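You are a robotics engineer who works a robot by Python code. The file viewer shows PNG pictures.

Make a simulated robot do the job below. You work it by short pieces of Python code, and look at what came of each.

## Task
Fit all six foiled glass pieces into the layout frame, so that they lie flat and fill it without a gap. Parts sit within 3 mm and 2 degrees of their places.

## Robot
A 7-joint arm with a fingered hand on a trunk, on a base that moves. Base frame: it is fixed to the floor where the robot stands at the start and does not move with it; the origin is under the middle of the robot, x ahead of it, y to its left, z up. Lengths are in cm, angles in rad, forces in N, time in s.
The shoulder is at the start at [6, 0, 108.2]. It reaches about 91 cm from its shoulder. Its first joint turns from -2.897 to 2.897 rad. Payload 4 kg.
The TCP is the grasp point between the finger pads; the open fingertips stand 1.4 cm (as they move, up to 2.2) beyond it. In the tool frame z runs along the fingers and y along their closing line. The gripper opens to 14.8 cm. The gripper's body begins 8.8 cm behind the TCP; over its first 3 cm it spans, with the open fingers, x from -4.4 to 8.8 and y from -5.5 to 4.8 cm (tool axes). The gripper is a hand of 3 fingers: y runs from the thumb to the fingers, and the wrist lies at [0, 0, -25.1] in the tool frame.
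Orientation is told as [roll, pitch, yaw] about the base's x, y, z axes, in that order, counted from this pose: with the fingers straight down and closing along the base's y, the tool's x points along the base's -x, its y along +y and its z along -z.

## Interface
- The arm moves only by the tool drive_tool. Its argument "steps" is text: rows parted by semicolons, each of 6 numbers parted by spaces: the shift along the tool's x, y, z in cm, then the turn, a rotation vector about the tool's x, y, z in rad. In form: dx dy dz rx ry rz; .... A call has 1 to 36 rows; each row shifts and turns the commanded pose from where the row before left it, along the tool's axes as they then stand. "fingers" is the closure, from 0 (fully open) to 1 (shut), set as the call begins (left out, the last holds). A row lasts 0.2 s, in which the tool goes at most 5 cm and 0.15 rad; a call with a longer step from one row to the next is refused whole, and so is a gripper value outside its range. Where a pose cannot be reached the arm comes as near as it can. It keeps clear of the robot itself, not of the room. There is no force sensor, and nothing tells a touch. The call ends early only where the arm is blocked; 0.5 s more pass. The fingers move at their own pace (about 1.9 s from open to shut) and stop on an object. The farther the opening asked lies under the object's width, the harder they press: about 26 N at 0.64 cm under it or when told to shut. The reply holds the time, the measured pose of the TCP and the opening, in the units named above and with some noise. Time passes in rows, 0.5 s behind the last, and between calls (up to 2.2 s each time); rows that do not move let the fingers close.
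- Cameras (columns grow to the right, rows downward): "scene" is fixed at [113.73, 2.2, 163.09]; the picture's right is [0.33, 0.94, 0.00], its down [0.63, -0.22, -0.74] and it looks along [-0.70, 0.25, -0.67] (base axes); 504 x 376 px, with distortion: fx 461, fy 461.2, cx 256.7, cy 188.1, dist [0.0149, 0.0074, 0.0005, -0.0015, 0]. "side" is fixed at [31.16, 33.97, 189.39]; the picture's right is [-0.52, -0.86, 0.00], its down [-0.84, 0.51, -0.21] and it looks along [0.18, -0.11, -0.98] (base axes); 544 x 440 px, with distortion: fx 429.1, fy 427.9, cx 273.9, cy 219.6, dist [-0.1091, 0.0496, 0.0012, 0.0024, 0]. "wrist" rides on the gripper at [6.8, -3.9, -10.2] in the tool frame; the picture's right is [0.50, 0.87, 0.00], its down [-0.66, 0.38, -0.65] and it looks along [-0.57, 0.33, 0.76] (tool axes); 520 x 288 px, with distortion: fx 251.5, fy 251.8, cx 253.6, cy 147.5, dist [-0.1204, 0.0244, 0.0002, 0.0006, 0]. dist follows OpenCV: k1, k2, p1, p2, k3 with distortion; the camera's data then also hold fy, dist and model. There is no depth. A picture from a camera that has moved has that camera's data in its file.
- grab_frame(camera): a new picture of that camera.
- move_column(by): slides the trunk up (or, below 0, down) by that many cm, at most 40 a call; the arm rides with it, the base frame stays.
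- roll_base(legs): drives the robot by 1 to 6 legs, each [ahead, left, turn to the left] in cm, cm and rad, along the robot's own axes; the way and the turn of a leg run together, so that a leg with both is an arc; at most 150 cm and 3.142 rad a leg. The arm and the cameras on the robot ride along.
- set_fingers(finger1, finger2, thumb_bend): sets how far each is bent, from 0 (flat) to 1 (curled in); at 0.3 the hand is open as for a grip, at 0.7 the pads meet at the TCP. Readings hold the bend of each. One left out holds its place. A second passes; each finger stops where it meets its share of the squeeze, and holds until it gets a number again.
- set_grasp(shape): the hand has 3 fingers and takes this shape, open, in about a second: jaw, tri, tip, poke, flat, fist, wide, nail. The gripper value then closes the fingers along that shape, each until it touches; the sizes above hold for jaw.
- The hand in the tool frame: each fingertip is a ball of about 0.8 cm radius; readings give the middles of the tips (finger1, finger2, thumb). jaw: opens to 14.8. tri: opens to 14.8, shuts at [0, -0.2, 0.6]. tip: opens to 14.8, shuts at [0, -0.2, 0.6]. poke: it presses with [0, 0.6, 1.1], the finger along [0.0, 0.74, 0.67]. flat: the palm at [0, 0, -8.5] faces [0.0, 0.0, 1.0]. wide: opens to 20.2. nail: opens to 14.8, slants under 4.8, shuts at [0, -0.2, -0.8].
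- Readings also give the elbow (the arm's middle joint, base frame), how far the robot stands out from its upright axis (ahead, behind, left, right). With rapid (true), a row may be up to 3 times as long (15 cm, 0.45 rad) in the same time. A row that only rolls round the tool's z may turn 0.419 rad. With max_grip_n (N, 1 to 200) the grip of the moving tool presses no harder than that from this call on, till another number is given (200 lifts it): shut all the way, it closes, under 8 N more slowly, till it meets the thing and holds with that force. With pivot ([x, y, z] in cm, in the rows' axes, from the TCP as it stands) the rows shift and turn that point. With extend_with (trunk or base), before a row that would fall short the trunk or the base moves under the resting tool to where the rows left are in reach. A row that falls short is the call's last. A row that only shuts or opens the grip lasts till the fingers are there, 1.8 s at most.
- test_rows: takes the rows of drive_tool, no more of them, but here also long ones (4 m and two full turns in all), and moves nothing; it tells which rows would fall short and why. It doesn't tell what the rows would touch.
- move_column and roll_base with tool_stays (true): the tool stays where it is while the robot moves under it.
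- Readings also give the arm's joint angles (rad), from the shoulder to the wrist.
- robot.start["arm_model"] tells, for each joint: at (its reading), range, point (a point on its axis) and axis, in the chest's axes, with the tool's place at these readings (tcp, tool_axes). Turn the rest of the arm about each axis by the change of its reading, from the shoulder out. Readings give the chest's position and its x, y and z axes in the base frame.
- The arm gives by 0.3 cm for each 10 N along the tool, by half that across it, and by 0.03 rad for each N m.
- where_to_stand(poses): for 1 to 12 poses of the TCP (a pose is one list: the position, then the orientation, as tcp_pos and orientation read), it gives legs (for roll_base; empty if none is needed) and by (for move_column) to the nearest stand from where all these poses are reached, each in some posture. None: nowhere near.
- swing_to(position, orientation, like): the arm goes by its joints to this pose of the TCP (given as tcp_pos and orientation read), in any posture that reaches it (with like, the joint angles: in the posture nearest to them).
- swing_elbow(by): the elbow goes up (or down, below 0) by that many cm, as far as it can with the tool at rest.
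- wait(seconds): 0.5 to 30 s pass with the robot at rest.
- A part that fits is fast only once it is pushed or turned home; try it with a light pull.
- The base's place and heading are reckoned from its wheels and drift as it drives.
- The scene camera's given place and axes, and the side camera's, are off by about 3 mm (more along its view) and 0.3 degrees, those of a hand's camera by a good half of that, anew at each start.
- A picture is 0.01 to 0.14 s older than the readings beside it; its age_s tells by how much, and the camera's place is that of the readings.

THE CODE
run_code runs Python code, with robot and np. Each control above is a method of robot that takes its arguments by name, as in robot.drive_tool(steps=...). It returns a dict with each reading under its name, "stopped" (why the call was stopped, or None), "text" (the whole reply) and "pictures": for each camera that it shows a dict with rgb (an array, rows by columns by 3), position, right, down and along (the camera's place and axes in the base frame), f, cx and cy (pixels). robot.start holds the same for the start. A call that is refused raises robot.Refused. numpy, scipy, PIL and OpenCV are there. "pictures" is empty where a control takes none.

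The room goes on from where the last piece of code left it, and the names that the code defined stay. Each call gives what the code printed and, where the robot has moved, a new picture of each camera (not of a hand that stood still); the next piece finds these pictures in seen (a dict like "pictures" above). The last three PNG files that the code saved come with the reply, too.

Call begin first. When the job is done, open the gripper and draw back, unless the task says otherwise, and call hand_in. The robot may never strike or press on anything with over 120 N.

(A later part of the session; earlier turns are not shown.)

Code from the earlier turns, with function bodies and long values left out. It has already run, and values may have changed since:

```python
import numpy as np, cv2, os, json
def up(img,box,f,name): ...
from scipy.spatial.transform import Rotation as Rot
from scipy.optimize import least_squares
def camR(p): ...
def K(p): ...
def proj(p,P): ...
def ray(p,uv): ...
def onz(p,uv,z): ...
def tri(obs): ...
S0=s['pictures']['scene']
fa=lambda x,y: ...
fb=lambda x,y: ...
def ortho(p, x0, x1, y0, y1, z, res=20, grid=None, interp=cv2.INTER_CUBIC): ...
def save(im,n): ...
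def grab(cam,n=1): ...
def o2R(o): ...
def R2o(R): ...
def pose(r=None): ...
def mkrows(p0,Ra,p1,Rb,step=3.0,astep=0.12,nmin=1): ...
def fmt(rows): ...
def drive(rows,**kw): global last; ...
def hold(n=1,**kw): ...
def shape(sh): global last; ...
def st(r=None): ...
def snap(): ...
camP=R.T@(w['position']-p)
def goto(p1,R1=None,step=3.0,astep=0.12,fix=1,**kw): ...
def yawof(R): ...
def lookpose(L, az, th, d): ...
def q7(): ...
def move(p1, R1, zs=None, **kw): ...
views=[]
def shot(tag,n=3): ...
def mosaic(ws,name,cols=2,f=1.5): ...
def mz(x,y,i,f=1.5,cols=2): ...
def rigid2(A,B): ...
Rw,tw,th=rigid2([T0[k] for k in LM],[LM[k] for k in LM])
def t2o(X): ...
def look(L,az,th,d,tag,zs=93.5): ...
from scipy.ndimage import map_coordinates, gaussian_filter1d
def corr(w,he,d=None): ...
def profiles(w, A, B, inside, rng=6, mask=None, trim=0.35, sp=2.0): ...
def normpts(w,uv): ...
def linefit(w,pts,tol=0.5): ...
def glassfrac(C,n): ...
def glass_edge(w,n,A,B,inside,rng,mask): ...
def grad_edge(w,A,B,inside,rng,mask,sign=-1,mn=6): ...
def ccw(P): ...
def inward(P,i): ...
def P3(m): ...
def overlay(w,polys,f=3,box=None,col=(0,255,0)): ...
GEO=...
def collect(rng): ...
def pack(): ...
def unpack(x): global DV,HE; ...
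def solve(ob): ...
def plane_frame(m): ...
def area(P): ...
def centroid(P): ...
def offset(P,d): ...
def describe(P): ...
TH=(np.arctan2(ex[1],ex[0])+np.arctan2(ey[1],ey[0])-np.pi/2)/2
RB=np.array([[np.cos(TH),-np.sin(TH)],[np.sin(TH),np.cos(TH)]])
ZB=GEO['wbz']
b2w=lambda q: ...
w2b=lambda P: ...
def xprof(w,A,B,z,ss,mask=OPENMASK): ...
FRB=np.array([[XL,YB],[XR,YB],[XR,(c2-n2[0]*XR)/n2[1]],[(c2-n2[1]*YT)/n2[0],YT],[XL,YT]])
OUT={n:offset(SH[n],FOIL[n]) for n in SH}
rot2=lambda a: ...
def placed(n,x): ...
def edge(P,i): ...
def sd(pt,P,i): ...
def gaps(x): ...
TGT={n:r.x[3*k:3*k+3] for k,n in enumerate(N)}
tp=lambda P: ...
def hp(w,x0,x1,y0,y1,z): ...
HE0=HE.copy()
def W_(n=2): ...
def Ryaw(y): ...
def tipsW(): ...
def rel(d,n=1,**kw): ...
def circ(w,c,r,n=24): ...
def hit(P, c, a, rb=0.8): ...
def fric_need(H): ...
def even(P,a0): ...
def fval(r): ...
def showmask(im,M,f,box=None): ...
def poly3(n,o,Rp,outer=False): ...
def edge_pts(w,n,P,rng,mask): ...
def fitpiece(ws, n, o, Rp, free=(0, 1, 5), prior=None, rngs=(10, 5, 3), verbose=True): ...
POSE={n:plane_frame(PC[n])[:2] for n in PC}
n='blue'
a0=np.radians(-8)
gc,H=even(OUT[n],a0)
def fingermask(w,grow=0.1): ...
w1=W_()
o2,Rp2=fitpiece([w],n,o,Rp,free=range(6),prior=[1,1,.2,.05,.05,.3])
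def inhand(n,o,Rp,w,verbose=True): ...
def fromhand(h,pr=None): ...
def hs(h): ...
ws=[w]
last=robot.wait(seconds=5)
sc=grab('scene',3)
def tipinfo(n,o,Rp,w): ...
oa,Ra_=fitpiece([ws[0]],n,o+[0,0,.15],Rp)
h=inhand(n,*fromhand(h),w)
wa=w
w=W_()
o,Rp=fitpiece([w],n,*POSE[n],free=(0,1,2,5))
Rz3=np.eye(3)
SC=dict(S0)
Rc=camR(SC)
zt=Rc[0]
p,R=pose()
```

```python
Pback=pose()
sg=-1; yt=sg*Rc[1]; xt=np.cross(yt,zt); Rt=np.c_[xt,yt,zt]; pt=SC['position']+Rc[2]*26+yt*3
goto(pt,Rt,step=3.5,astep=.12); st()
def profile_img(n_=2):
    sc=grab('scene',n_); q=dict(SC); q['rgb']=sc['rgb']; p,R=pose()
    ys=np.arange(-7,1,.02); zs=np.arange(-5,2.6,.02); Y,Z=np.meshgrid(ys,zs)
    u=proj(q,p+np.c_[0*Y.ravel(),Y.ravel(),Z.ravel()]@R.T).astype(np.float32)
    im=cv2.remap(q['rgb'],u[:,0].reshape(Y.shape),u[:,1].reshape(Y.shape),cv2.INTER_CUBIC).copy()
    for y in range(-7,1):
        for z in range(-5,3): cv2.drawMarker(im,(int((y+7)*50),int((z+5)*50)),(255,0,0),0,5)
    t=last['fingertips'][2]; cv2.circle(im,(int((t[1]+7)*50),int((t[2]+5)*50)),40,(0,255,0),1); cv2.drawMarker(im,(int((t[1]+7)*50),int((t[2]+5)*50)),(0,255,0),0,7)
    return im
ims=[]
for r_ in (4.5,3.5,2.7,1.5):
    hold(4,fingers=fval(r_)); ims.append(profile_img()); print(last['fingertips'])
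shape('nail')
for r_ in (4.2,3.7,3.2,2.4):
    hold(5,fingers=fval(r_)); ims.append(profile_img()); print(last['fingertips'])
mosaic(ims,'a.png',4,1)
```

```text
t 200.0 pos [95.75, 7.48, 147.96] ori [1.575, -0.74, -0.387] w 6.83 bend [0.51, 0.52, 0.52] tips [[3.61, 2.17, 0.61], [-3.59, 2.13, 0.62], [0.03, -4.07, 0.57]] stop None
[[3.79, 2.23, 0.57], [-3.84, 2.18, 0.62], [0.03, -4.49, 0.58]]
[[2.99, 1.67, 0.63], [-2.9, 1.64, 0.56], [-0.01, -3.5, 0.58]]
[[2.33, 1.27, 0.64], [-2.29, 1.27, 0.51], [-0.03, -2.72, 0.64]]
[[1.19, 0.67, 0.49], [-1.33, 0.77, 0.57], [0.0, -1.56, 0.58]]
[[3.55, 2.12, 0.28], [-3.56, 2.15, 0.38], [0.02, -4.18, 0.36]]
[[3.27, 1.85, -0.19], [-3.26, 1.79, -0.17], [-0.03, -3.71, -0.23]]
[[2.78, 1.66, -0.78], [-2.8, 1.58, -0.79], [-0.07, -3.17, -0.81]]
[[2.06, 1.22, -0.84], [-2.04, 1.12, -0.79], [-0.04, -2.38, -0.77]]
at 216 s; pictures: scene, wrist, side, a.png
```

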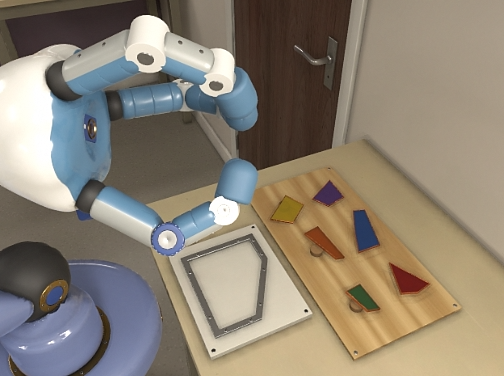

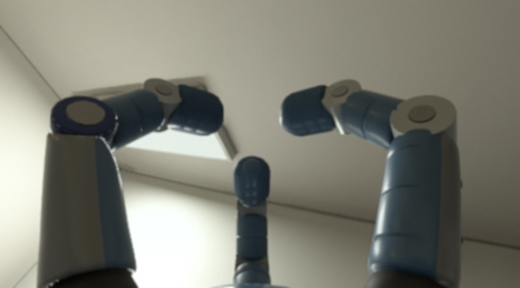

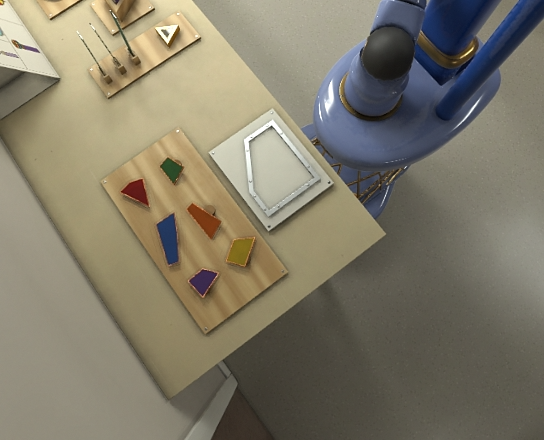

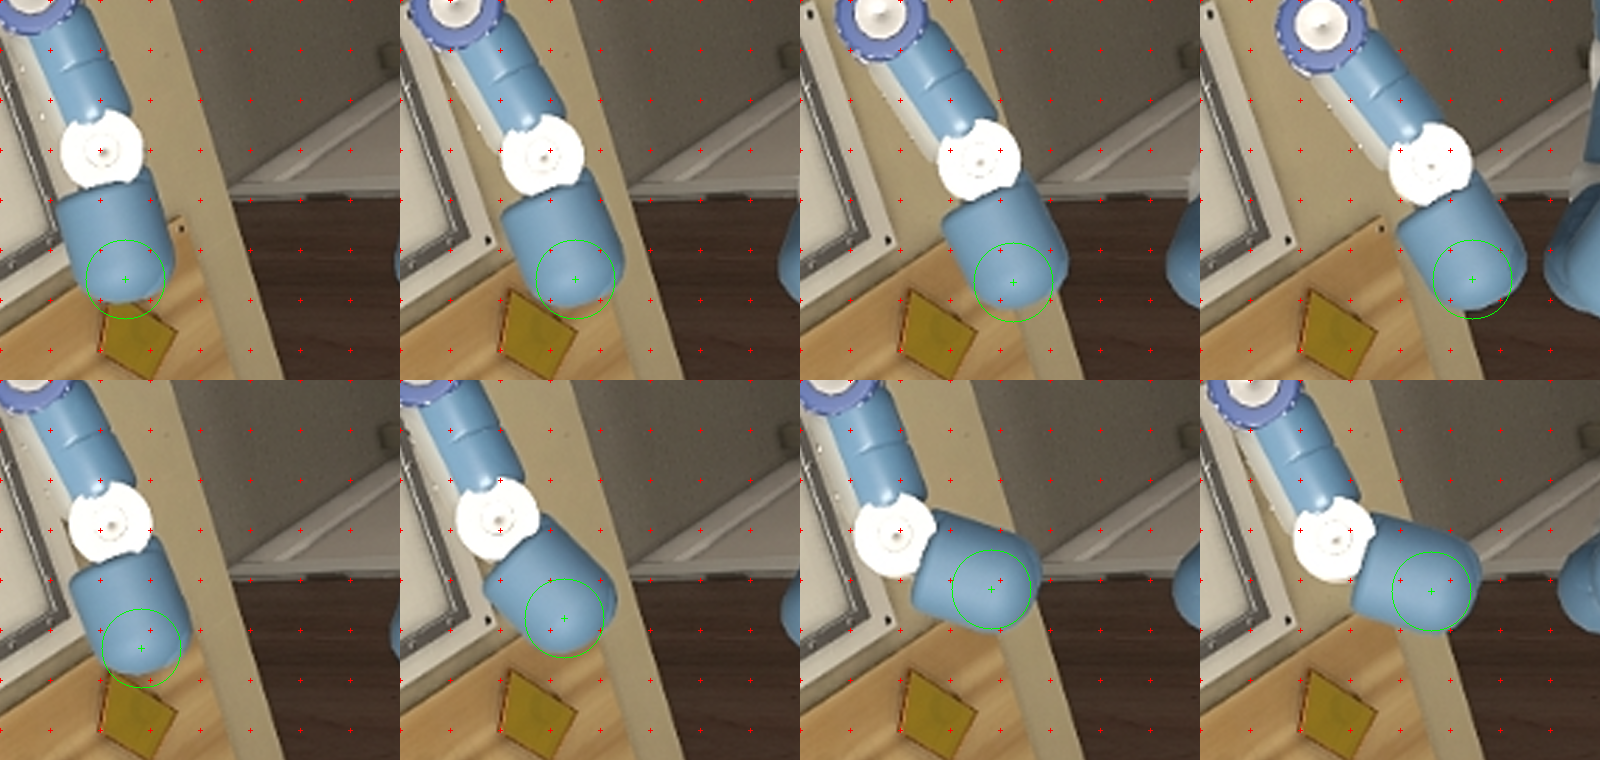

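```python
shape('jaw'); hold(1,fingers=fval(4.2))
goto(*Pback,step=3.5); st(); print(last['joint angles'])
n='blue'; o,Rp=POSE[n]; o=np.r_[o[:2],90.27]
def yawR(R): return np.arctan2(R[1,0],R[0,0])
gp=o+Rp@np.r_[gc,0]; gR=Ryaw(a0+np.pi/2+yawR(Rp))
move(np.r_[gp[:2],100],gR); goto(np.r_[gp[:2],92.5],gR,step=1.5)
w=W_(); o,Rp=fitpiece([w],n,o,Rp); POSE[n]=(o,Rp)
gp=o+Rp@np.r_[gc,0]; gR=Ryaw(a0+np.pi/2+yawR(Rp))
goto(np.r_[gp[:2],90.55],gR,step=0.6); st(); ws=[W_()]
def radii(): return np.linalg.norm(np.array(last['fingertips'])[:,:2],axis=1).round(2)
for F in (2,4):
    hold(10,fingers=1.0,max_grip_n=F); hold(2); st(); w=W_(); ws.append(w)
    oa,Ra_=fitpiece([w],n,o,Rp); print(F,radii(),tipinfo(n,oa,Ra_,w)); h=inhand(n,oa,Ra_,w); print(hs(h))
rel([0,0,0.8],4); st(); w=W_(); ws.append(w); h=inhand(n,*fromhand(h),w); print(radii(),hs(h))
mosaic([x['rgb'][20:220,130:390] for x in ws],'a.png',2,3)
```

```text
t 223.2 pos [75.24, 24.95, 119.77] ori [-0.003, -0.005, 0.209] w 6.88 bend [0.52, 0.52, 0.51] tips [[3.59, 2.14, 0.5], [-3.58, 2.09, 0.52], [0.05, -4.24, 0.59]] stop None
[-1.899, -0.389, -1.813, 1.389, -0.384, 1.649, -0.106]
blue fit [0.03  0.089 0.002 1.042] med px 0.22 pts [[(0, 55), (1, 76), (2, 20), (3, 55), (4, 63)]]
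t 230.8 pos [63.88, 45.62, 90.57] ori [-0.006, -0.001, 1.366] w 6.88 bend [0.52, 0.52, 0.51] tips [[3.59, 2.14, 0.5], [-3.58, 2.09, 0.52], [0.05, -4.24, 0.59]] stop None
t 234.5 pos [63.8, 45.65, 90.45] ori [-0.006, -0.001, 1.366] w 4.86 bend [0.56, 0.57, 0.58] tips [[2.87, 1.74, 0.53], [-2.8, 1.71, 0.56], [-0.04, -2.9, 0.69]] stop None
blue fit [-2.30e-01  8.80e-02 -1.00e-03  1.07e+00] med px 0.19 pts [[(0, 32), (1, 55), (2, 23), (3, 57), (4, 55)]]
2 [3.36 3.28 2.9 ] e4 out 0.63 up -0.36 | e1 out 0.64 up -0.39 | e0 out 0.41 up -0.49
blue fit [ 0.048 -0.144  0.231  0.007 -0.004 -0.001  0.138] med px 0.14 pts [[(0, 33), (1, 56), (2, 23), (3, 57), (4, 56)]]
in hand: [ 0.08  2.33 -0.06] tilt/turn [97.9  0.1  0.4]
t 237.1 pos [63.79, 45.64, 90.45] ori [-0.006, -0.001, 1.366] w 4.73 bend [0.56, 0.57, 0.58] tips [[2.89, 1.71, 0.62], [-2.85, 1.58, 0.62], [-0.04, -2.9, 0.69]] stop None
blue fit [-0.25   0.079 -0.002  1.199] med px 0.27 pts [[(0, 33), (1, 52), (2, 22), (3, 57), (4, 53)]]
4 [3.36 3.26 2.9 ] e4 out 0.64 up -0.45 | e1 out 0.70 up -0.45 | e0 out 0.42 up -0.49
blue fit [ 0.06  -0.18   0.291  0.008 -0.008 -0.002  0.03 ] med px 0.15 pts [[(0, 33), (1, 53), (2, 22), (3, 57), (4, 55)]]
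in hand: [ 0.12  2.32 -0.13] tilt/turn [97.8 -0.1  0.5]
t 238.2 pos [63.96, 45.5, 91.24] ori [-0.006, -0.001, 1.366] w 4.81 bend [0.56, 0.57, 0.58] tips [[2.89, 1.71, 0.62], [-2.65, 1.69, 0.46], [-0.04, -2.9, 0.69]] stop None
blue fit [-0.191  0.126  0.001  0.007 -0.016  0.01  -0.116] med px 0.16 pts [[(0, 38), (1, 53), (2, 15), (3, 56), (4, 52)]]
[3.36 3.14 2.9 ] in hand: [ 0.03  2.54 -0.13] tilt/turn [98.4 -1.   0.9]
at 238 s; pictures: scene, wrist, side, a.png
```

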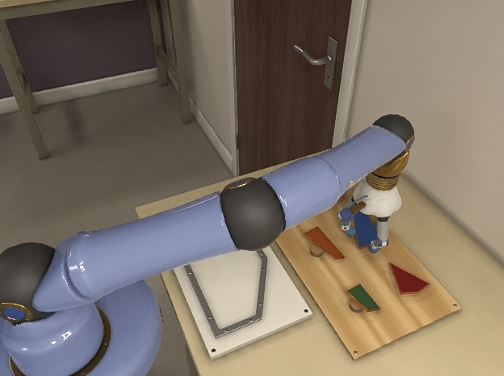

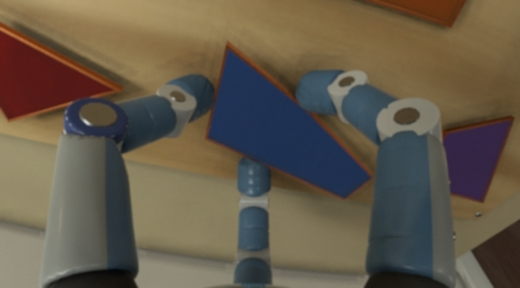

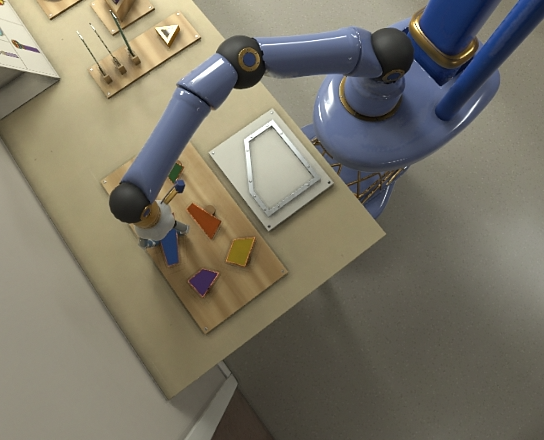

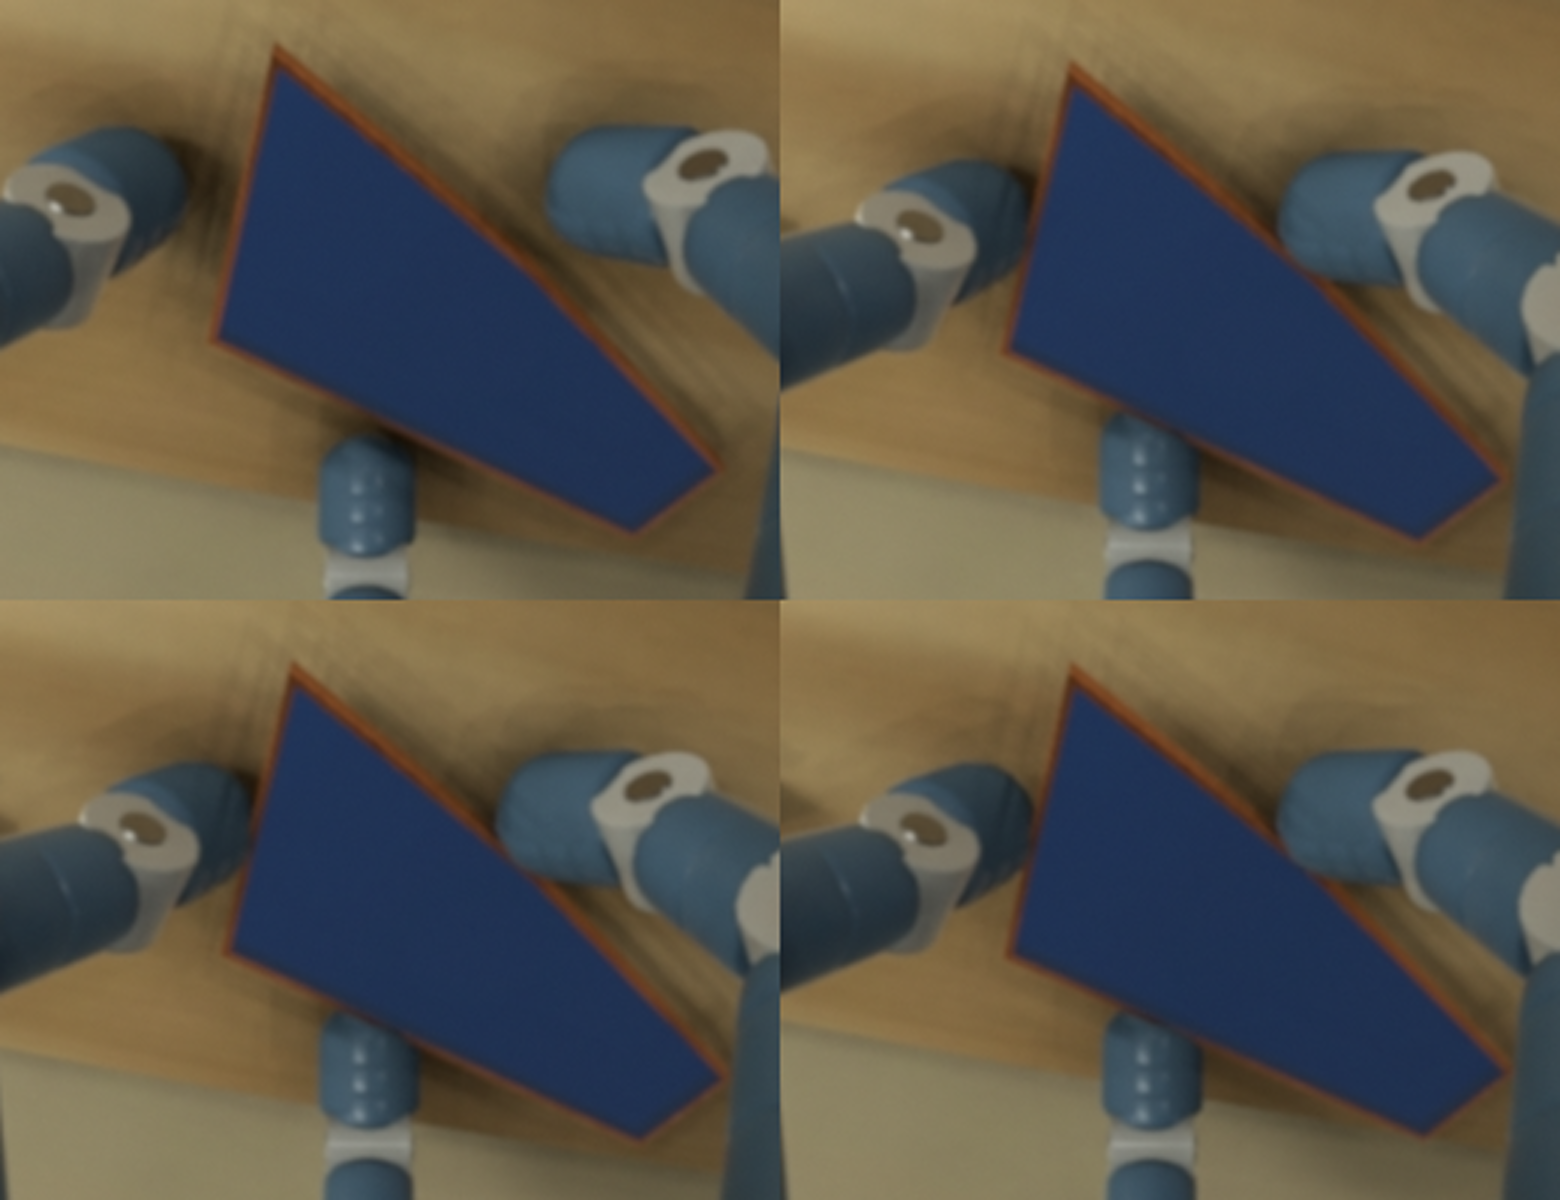

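```python
rel([0,0,3.2],4); st()
p,R=pose(); goto([p[0],p[1]-8,95],R,step=1.5,fix=0)
last=robot.swing_elbow(by=30); print(last['joint angles'],last['elbow']); st()
w=W_(); h=inhand(n,*fromhand(h),w); print(radii(),hs(h))
def Rz(a): return Rot.from_rotvec([0,0,a]).as_matrix()
def flat_inhand(n,h,w,ztop):
    # in-hand pose with the top face taken as level at tool z = ztop
    p,R=w['tool']; o_,R_=fromhand(h,(p,R)); v=o_-w['position']; o_=w['position']+v*((p+R[:,2]*ztop-w['position'])@R[:,2])/(v@R[:,2])
    hR=np.diag([1,-1,-1.])@Rz(Rot.from_matrix(np.diag([1,-1,-1.])@h[1]).as_euler('ZYX')[0])
    o2,R2=fitpiece([w],n,o_,R@hR); return R.T@(o2-p),R.T@R2
def toolfor(h,xyb,ang,ztcp):
    # level tool pose that puts the held piece at board place xyb with board angle ang
    R=Ryaw(0); a=yawR(R@h[1]); R=Ryaw(ang+TH-a); p=np.r_[b2w(xyb),0]-R@h[0]; p[2]=ztcp; return p,R
hf=flat_inhand(n,h,w,0.15); print(hs(hf))
pp,pR=toolfor(hf,TGT[n][:2]+[-0.8,2.1],TGT[n][2],94.5); print(pp,yawof(pR))
p,R=pose(); ym=(yawof(R)+yawof(pR))/2
goto((p+pp)/2,Ryaw(ym),step=1.5,astep=.1,fix=0); goto(pp,pR,step=1.5,astep=.1); st(); print(last['joint angles'])
w=W_(); h=inhand(n,*fromhand(h),w); print(radii(),hs(h))
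FR3=lambda z:np.c_[b2w(FRB),np.full(5,z)]
save(overlay(w,[poly3(n,*fromhand(h,w['tool'])),FR3(ZB+.5)],3),'a.png')
```

```text
t 239.5 pos [64.18, 45.55, 94.49] ori [-0.006, -0.002, 1.366] w 4.82 bend [0.56, 0.57, 0.58] tips [[2.89, 1.71, 0.62], [-2.68, 1.73, 0.61], [-0.04, -2.9, 0.69]] stop None
[-2.716, -0.731, -2.512, 1.438, -0.459, 1.119, -1.019] [72.66, 8.09, 131.07]
t 242.4 pos [63.73, 37.71, 95.06] ori [-0.005, -0.002, 1.366] w 4.82 bend [0.57, 0.57, 0.58] tips [[2.77, 1.72, 0.53], [-2.8, 1.62, 0.64], [-0.04, -2.96, 0.52]] stop None
blue fit [ 0.097 -0.247 -0.088 -0.012 -0.006 -0.014 -0.304] med px 0.13 pts [[(0, 37), (1, 63), (2, 7), (3, 50), (4, 49)]]
[3.26 3.23 2.96] in hand: [ 0.25  2.39 -0.04] tilt/turn [97.6 -1.3  0.2]
blue fit [ 0.051 -0.039  0.006  0.165] med px 0.17 pts [[(0, 35), (1, 64), (2, 7), (3, 50), (4, 49)]]
in hand: [0.16 2.45 0.15] tilt/turn [98.  0.  0.]
[62.7919084  13.40857251 94.5       ] -1.4643417584253207
t 249.9 pos [62.77, 13.36, 94.36] ori [0.008, -0.002, -1.468] w 4.7 bend [0.57, 0.57, 0.58] tips [[2.84, 1.66, 0.54], [-2.91, 1.57, 0.47], [-0.04, -2.86, 0.62]] stop None
[-2.206, -0.091, -2.129, 2.386, -0.126, 0.714, 1.703]
blue fit [ 0.297 -0.19  -0.039  0.002 -0.003  0.005 -1.81 ] med px 0.03 pts [[(1, 14), (2, 11), (3, 7), (4, 5)]]
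[3.29 3.31 2.86] in hand: [0.03 2.67 0.  ] tilt/turn [97.9 -1.2  0.1]
at 250 s; pictures: scene, wrist, side, a.png
```

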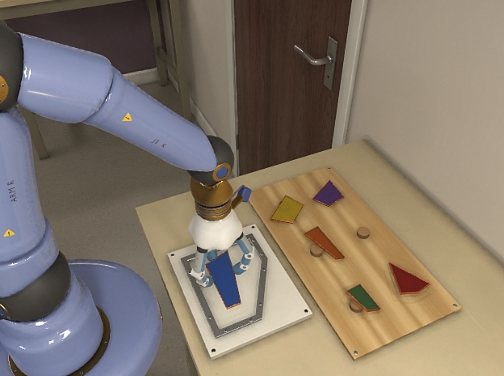

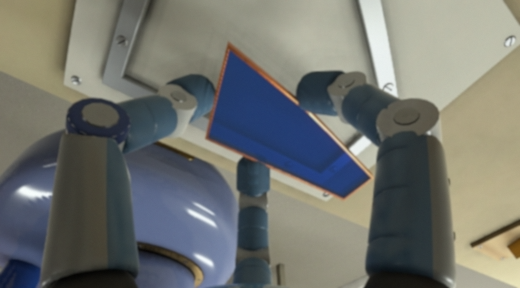

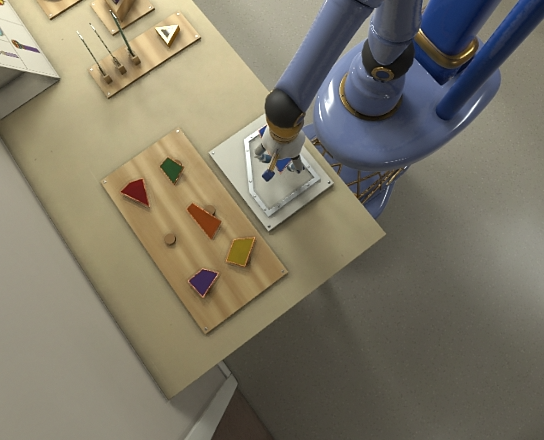

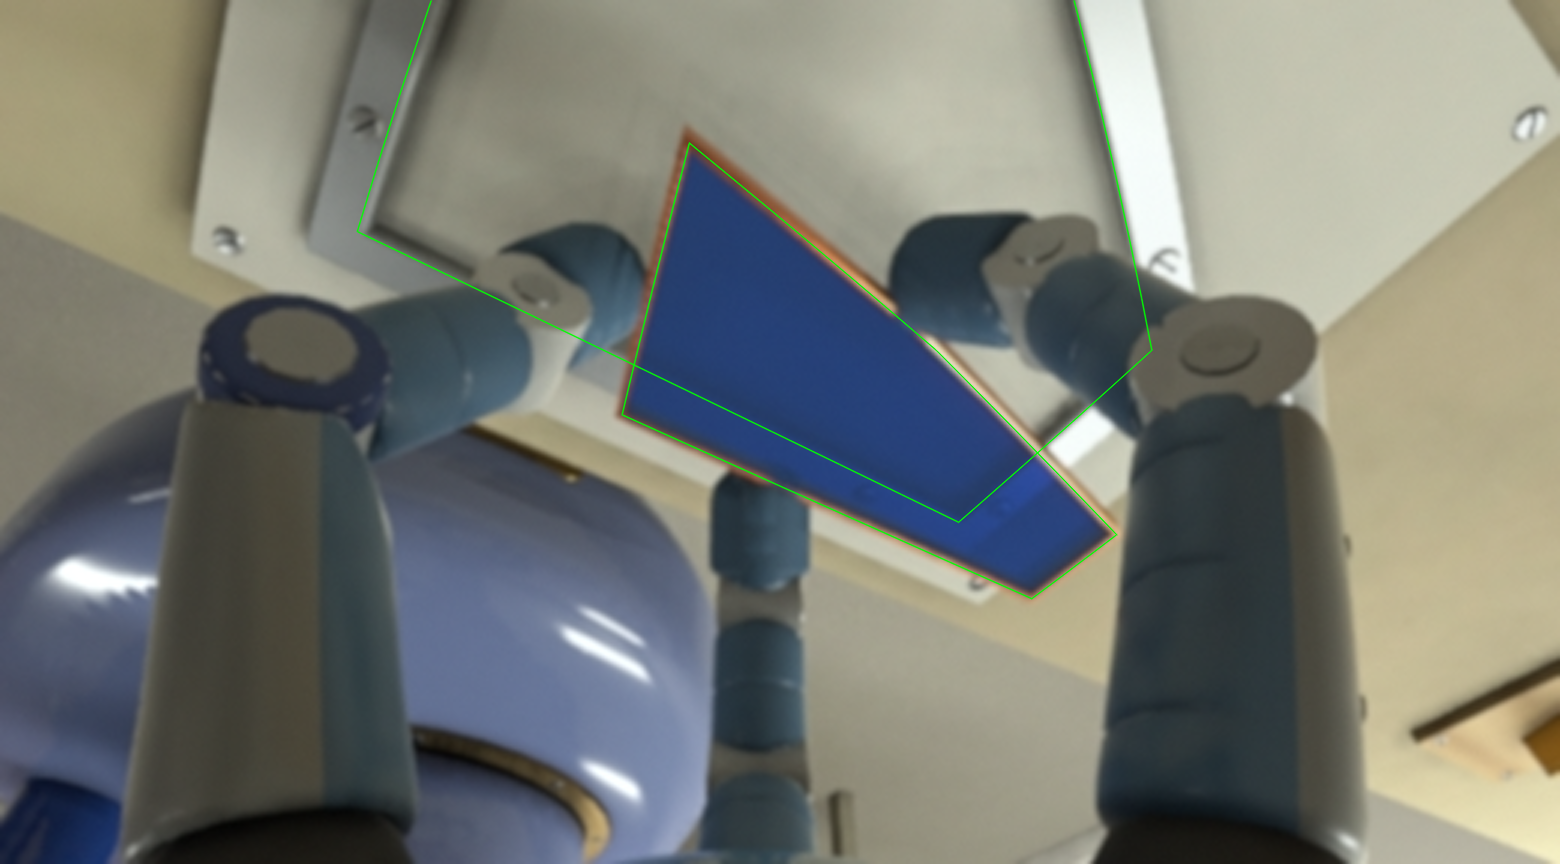

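```python
camP=np.mean([v['tool'][1].T@(v['position']-v['tool'][0]) for v in views],0)
camA=Rot.from_matrix([camR(v)@v['tool'][1] for v in views]).mean().as_matrix(); print(camP,np.std([v['tool'][1].T@(v['position']-v['tool'][0]) for v in views],0))
def W_(n=2):
    w=grab('wrist',n); Rt=camR(w).T@camA; q=corr(w,HE0); q['tool']=(w['position']-Rt@camP,Rt); q['tips']=np.array(last['fingertips']); return q
def gcol(w,P,mask):
    u=proj(w,P.mean(0)+(P-P.mean(0))*0.8); M=np.zeros(w['rgb'].shape[:2],np.uint8); cv2.fillPoly(M,[u.round().astype(np.int32)],1)
    if mask is not None: M&=(mask==0)
    return np.median(w['rgb'][M>0],0) if M.sum()>30 else None
def gfrac(C,n,G):
    if n=='yellow':
        f=lambda c:(c[...,2]-G[2]/G[1]*c[...,1])+0.6*(c[...,0]-G[0]/G[1]*c[...,1]); return f(C)/17.
    if n=='orange':
        f=lambda c:(c[...,2]-G[2]/G[0]*c[...,0])+(c[...,1]-G[1]/G[0]*c[...,0]); return f(C)/20.
    d=np.array([145,90,55.])-G; return ((C-G)@d)/(d@d)*2.2
def edge_pts(w,n,P,rng,mask):
    out=[]; G=gcol(w,P,mask)
    if G is None: return out
    for i in range(len(P)):
        pr=profiles(w,P[i],P[(i+1)%len(P)],inward(P,i),rng+2,mask,trim=.3,sp=1.5)
        if pr is None: continue
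        u,nr,ss,C=pr; fr=gfrac(C,n,G); dist=np.linalg.norm(C-G,axis=2); pts=[]
        for j in range(len(u)):
            f=fr[j]; cr=np.where((f[:-1]<1)&(f[1:]>=1))[0]
            cr=[k for k in cr if dist[j,max(0,k-10)]<45 and abs(ss[k])<=rng]
            if len(cr):
                k=min(cr,key=lambda k:abs(ss[k])); pts.append(u[j]+(ss[k]+.25*(1-f[k])/(f[k+1]-f[k]))*nr[j])
        if len(pts)>=3: out.append((i,normpts(w,pts)))
    return out
def bpose(o,Rp): return np.r_[w2b(o),yawR(Rp)-TH]
def err(n,o,Rp):
    e=bpose(o,Rp)-TGT[n]; e[2]=np.degrees((e[2]+np.pi)%(2*np.pi)-np.pi); return e
w=W_(); hf=flat_inhand(n,hf,w,0.15); print(hs(hf))
pp,pR=toolfor(hf,TGT[n][:2]+[-0.8,2.1],TGT[n][2],91.6)
goto(pp,pR,step=1.0); pp[2]=90.72; goto(pp,pR,step=0.3,fix=0); st()
w=W_(); hf=flat_inhand(n,hf,w,0.15); print(hs(hf),err(n,*fromhand(hf,w['tool'])).round(2),w['tool'][0])
save(overlay(w,[poly3(n,*fromhand(hf,w['tool'])),FR3(ZB+.5)],3),'a.png')
```

```text
[  6.82215865  -3.93593366 -10.18080614] [0.08973666 0.08668813 0.07666735]
blue fit [ 0.118 -0.118  0.005 -1.378] med px 0.17 pts [[(0, 34), (1, 63), (2, 22), (3, 50), (4, 50)]]
in hand: [0.03 2.55 0.15] tilt/turn [98.3  0.  -0. ]
t 252.3 pos [62.73, 13.44, 90.8] ori [-0.003, 0.002, -1.467] w 4.69 bend [0.57, 0.57, 0.58] tips [[2.84, 1.66, 0.54], [-2.91, 1.57, 0.47], [-0.04, -2.86, 0.62]] stop None
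blue fit [ 0.02  -0.021 -0.003 -1.306] med px 0.10 pts [[(0, 33), (1, 63), (2, 21), (3, 51), (4, 49)]]
in hand: [0.01 2.57 0.15] tilt/turn [98.1  0.  -0. ] [-0.83  2.18 -0.04] [62.61916818 13.63445954 90.67148135]
at 252 s; pictures: scene, wrist, side, a.png
```

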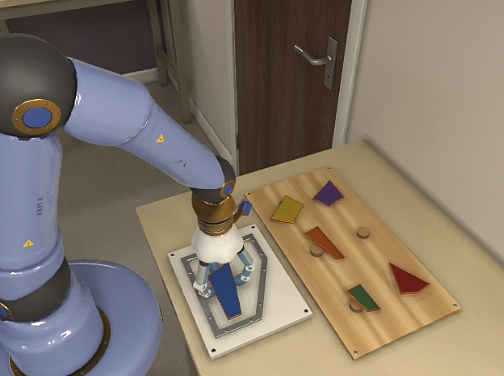

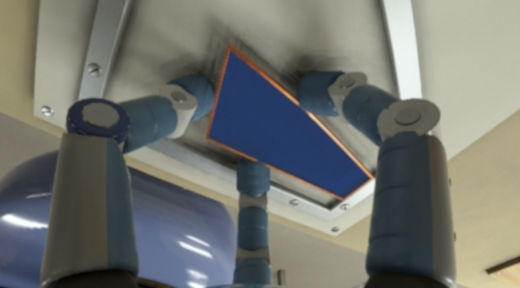

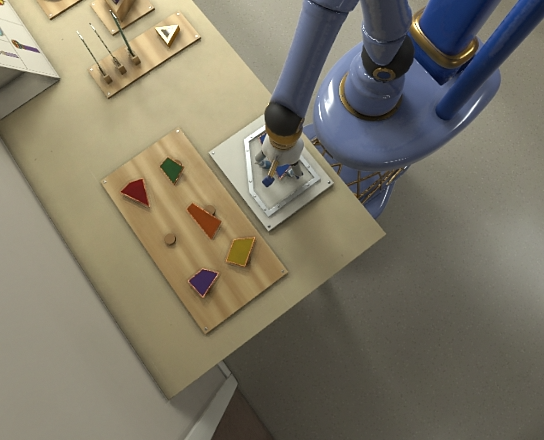

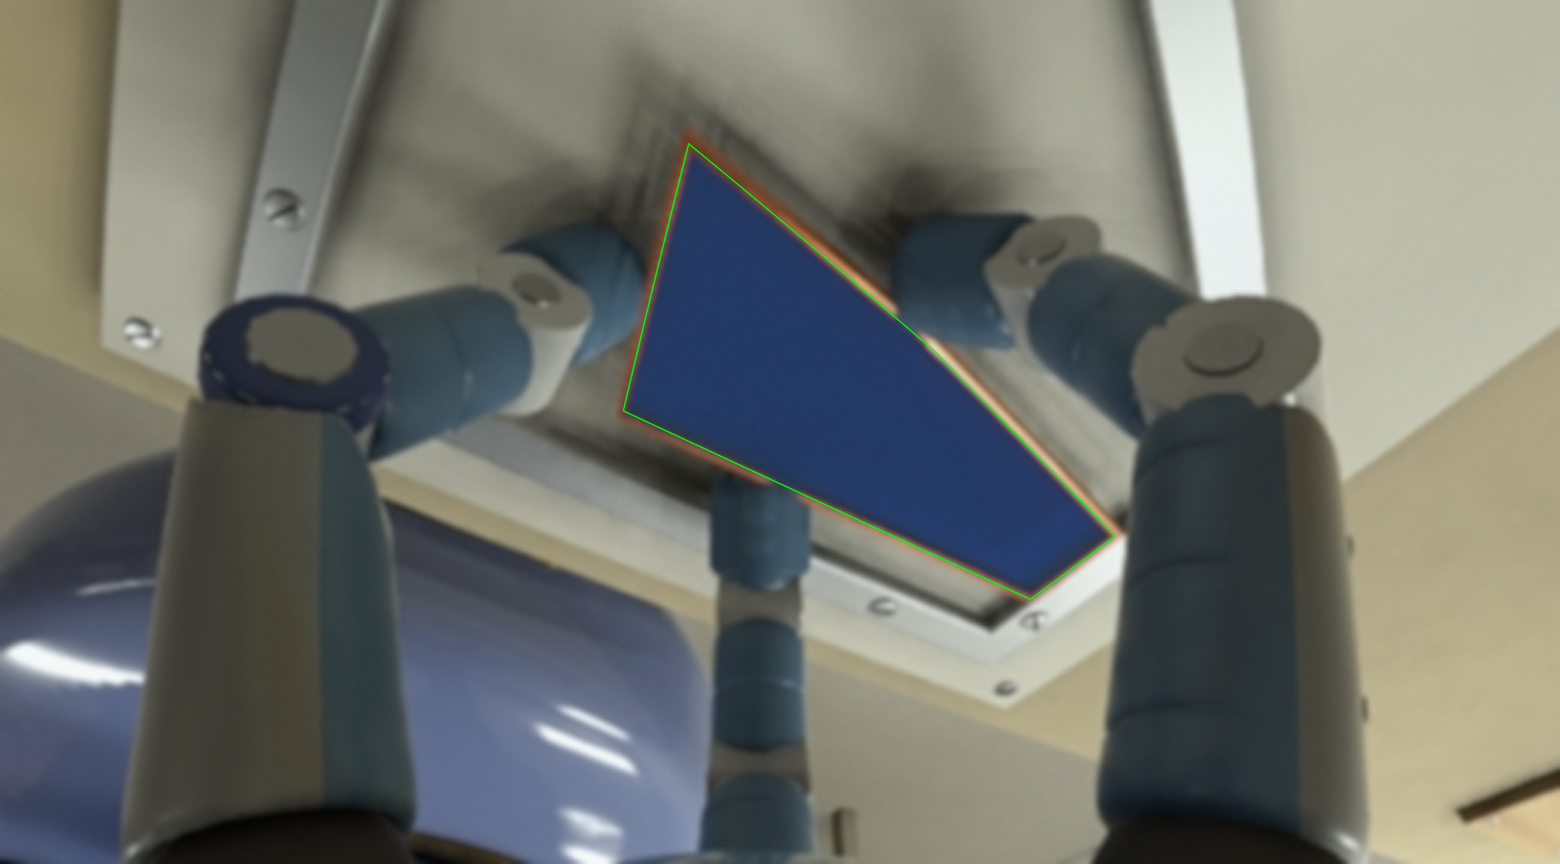

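```python
ZT=ZB+0.42
before=fromhand(hf,w['tool'])
hold(5,fingers=fval(3.75)); st()
w=W_(); o,Rp=fitpiece([w],n,np.r_[before[0][:2],ZT],Rz(yawR(before[1]))); print(err(n,*before).round(2),err(n,o,Rp).round(2)); POSE[n]=(o,Rp)
save(overlay(w,[poly3(n,o,Rp)],3),'a.png')
rel([0,0,2.5],3)
w=W_(); o,Rp=fitpiece([w],n,o,Rp); print(err(n,o,Rp).round(2)); POSE[n]=(o,Rp)
```

```text
t 254.3 pos [62.72, 13.43, 90.83] ori [-0.003, 0.002, -1.467] w 5.9 bend [0.54, 0.54, 0.54] tips [[3.32, 1.88, 0.47], [-3.29, 1.88, 0.59], [-0.06, -3.7, 0.61]] stop None
blue fit [ 0.043 -0.018  0.003 -0.787] med px 0.18 pts [[(0, 58), (1, 80), (2, 22), (3, 50), (4, 59)]]
[-0.83  2.18 -0.04] [-0.79  2.16  0.14]
blue fit [ 0.042 -0.224 -0.    -0.377] med px 0.14 pts [[(0, 52), (1, 80), (2, 20), (3, 25), (4, 58)]]
[-0.76  1.94  0.12]
at 255 s; pictures: scene, wrist, side, a.png
```

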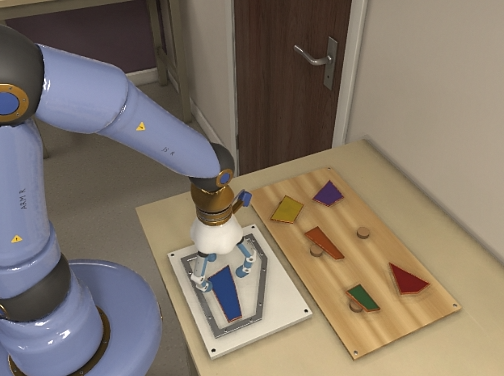

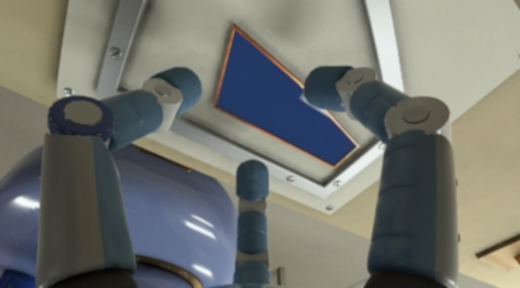

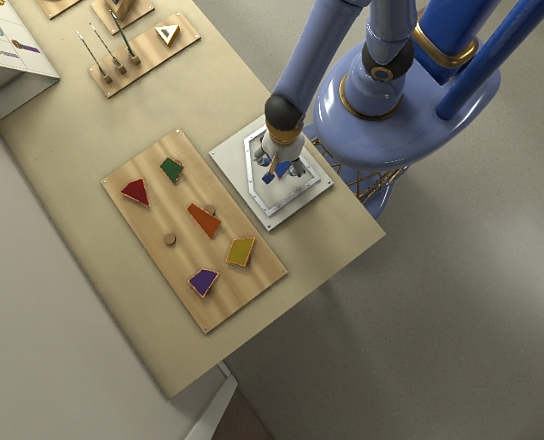

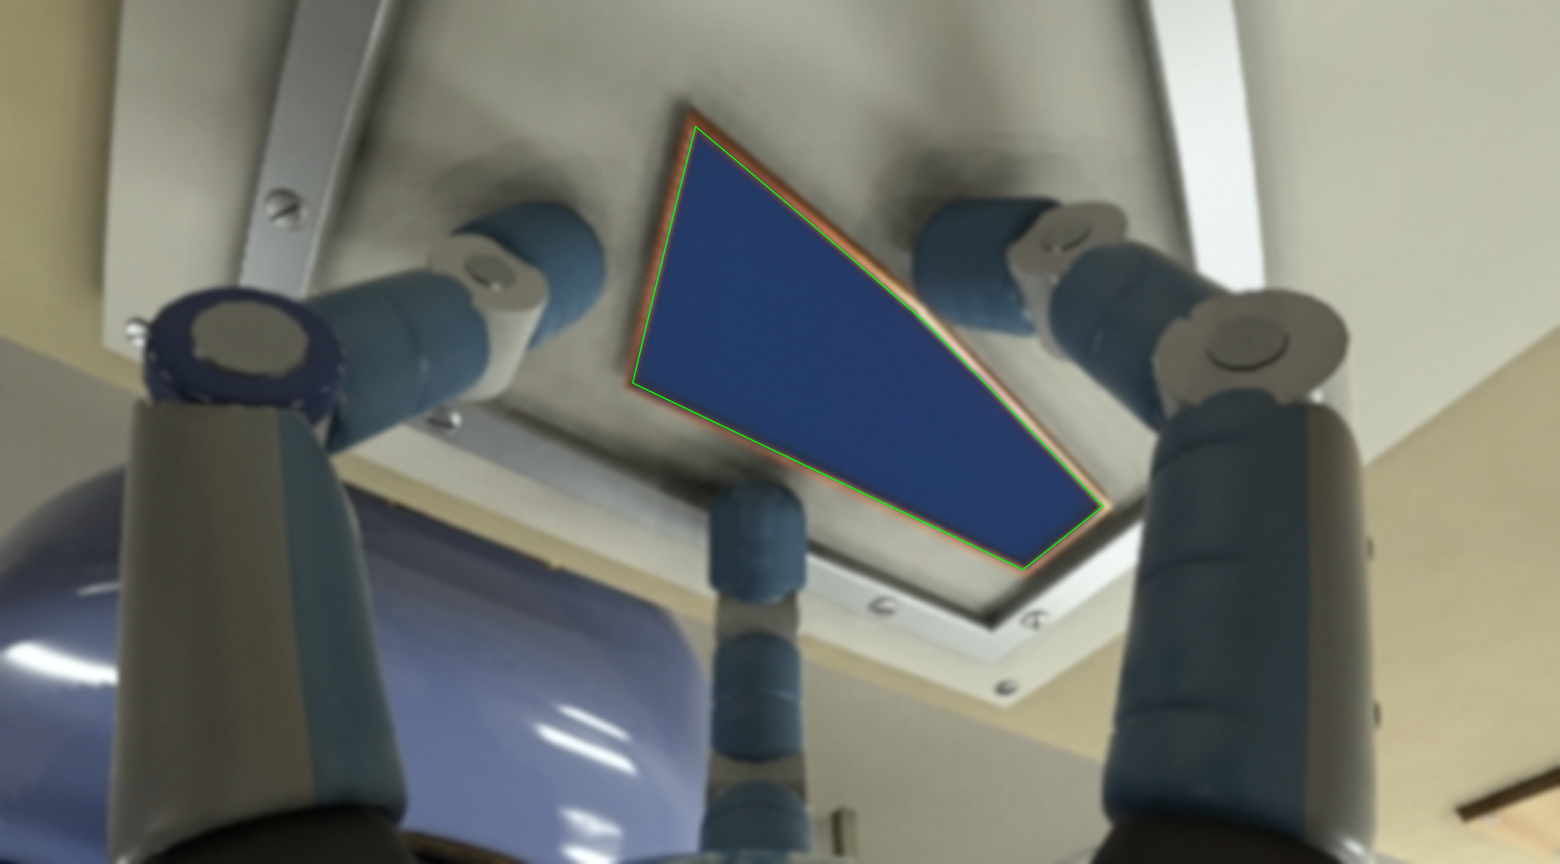

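```python
WB3=np.c_[GEO['wb'],np.full(4,ZB)]
FRI=FR3(ZB+.5); FRO=np.c_[b2w(offset(FRB,1.18)),np.full(5,ZB+.5)]
PLACED=[]
def gpts(w,A,B,inside,rng,mask,sign,mn):
    pr=profiles(w,A,B,inside,rng,mask,trim=0.5,sp=2)
    if pr is None: return None
    u,nr,ss,C=pr; g=gaussian_filter1d(C[...,2]*.6+C[...,1]*.4,2,axis=1,order=1)*4
    g=np.abs(g) if sign==0 else g*sign; pts=[]
    for i in range(len(u)):
        k=np.argmax(g[i])
        if k<1 or k>=len(ss)-1 or g[i,k]<mn: continue
        a,b,c=g[i,k-1:k+2]; pts.append(u[i]+(ss[k]+.25*.5*(a-c)/(a-2*b+c))*nr[i])
    return normpts(w,pts) if len(pts)>=5 else None
def piecemask(w,items):
    M=np.zeros((288,520),np.uint8)
    for n,(o,Rp) in items:
        P=o+np.c_[offset(OUT[n],.08),np.zeros(len(OUT[n]))]@Rp.T; P=np.vstack([P,P-Rp[:,2]*.45]); Q=(P-w['position'])@camR(w).T
        if (Q[:,2]>1).all() and (np.hypot(Q[:,0],Q[:,1])/Q[:,2]<1.8).all(): cv2.fillConvexPoly(M,cv2.convexHull(proj(w,P).round().astype(np.int32)),1)
    return M
def register(w,held=None,use=(),verbose=True):
    x=np.zeros(6); M=fingermask(w)
    if held: M=M|piecemask(w,[held])
    for rng in (4,2.5):
        q=corr(w,x); E=[]
        for i in range(4):
            A,B=edge(WB3,i); e=gpts(q,A,B,inward(WB3,i),rng,M,-1,5)
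            if e is not None: E.append((A,B,e,1.,'wb%d'%i))
        if rng<3:
            for P,tag in ((FRI,'fi'),(FRO,'fo')):
                for i in range(5):
                    A,B=edge(P,i); e=gpts(q,A,B,inward(P,i),2,M,0,12)
                    if e is not None: E.append((A,B,e,.25,tag+str(i)))
        for n in use:
            P=poly3(n,*POSE[n])
            for i,e in edge_pts(q,n,P,rng,M): E.append((*edge(P,i),e,.4,n[0]+str(i)))
        def res(x):
            q=corr(w,x); Rc=camR(q); r=[x/[.07,.07,.07,.0013,.0013,.0013]]
            for A,B,e,wt,_ in E:
                l=np.cross(Rc@(A-q['position']),Rc@(B-q['position'])); l/=np.hypot(l[0],l[1]); d=(e@l[:2]+l[2])*w['f']
                d=np.sign(d)*.5*np.sqrt(np.log1p((d/.5)**2)); r.append(d*wt/.15/np.sqrt(max(len(e),20)/2))
            return np.concatenate(r)
        x=least_squares(res,x,x_scale=[.07]*3+[.0013]*3).x
    q=corr(w,x); dP=q['position']-w['position']; dR=camR(q).T@camR(w); p,R=w['tool']; q['tool']=(q['position']+dR@(p-w['position']),dR@R)
    if verbose: print('reg',(q['tool'][0]-p).round(2),x[3:].round(4),[(t,len(e)) for _,_,e,_,t in E if t[0]!='f'],'+%d frame'%sum(t[0]=='f' for *_,t in E))
    return q
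def see(n,**kw):
    w=register(W_(),**kw); POSE[n]=fitpiece([w],n,*POSE[n],verbose=False); print('  ',n,'err',err(n,*POSE[n]).round(2)); return w
w=see(n)
o,Rp=POSE[n]; cp=o+Rp@np.array([-0.6,0.15,0])
hold(4,fingers=fval(1.45))
goto(np.r_[cp[:2],91.8],pR,step=1); w=see(n); st()
def settle_z(w,z):
    p,R=w['tool']; rel([0,0,z-p[2]],3)
settle_z(w,ZT+1.42-0.15); st(); w=see(n); print(w['tool'][0])
p0=w['tool'][0]; e0=err(n,*POSE[n])
d=RB@np.array([0.3,-1.0]); rel([*d,0],5); st()
POSE[n]=(POSE[n][0]+np.r_[d*.7,0],POSE[n][1]); w=see(n); print(w2b(w['tool'][0])-w2b(p0))
save(overlay(w,[poly3(n,*POSE[n])],3),'a.png')
```

```text
reg [-0.01 -0.04 -0.1 ] [-0.0001 -0.0005 -0.0001] [('wb0', 46), ('wb1', 39), ('wb3', 24)] +8 frame
   blue err [-0.79  1.94  0.14]
reg [-0.19 -0.15  0.02] [-0.0005 -0.0017 -0.0001] [('wb0', 44), ('wb1', 46)] +8 frame
   blue err [-0.8   2.    0.52]
t 259.2 pos [66.15, 13.57, 91.74] ori [0.005, -0.003, -1.468] w 1.37 bend [0.66, 0.67, 0.66] tips [[1.29, 0.72, 0.57], [-1.19, 0.72, 0.61], [0.0, -1.57, 0.55]] stop None
t 260.0 pos [65.86, 13.84, 91.17] ori [0.006, 0.0, -1.47] w 1.42 bend [0.67, 0.67, 0.66] tips [[1.19, 0.74, 0.59], [-1.19, 0.72, 0.61], [0.0, -1.57, 0.55]] stop None
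reg [-0.06 -0.02  0.05] [-0.0006 -0.0004 -0.0004] [('wb0', 47), ('wb1', 44)] +8 frame
   blue err [-0.81  1.98  0.59]
[65.81830992 13.75727725 91.12283161]
t 261.4 pos [66.3, 12.91, 91.03] ori [0.004, 0.001, -1.469] w 1.3 bend [0.67, 0.66, 0.67] tips [[1.19, 0.74, 0.59], [-1.34, 0.81, 0.69], [0.02, -1.34, 0.65]] stop None
reg [-0.07  0.02 -0.07] [-0.0005 -0.0005 -0.001 ] [('wb0', 44), ('wb1', 42)] +7 frame
   blue err [-0.73  1.93  0.38]
[ 0.36545494 -0.95633675]
at 261 s; pictures: scene, wrist, side, a.png
```

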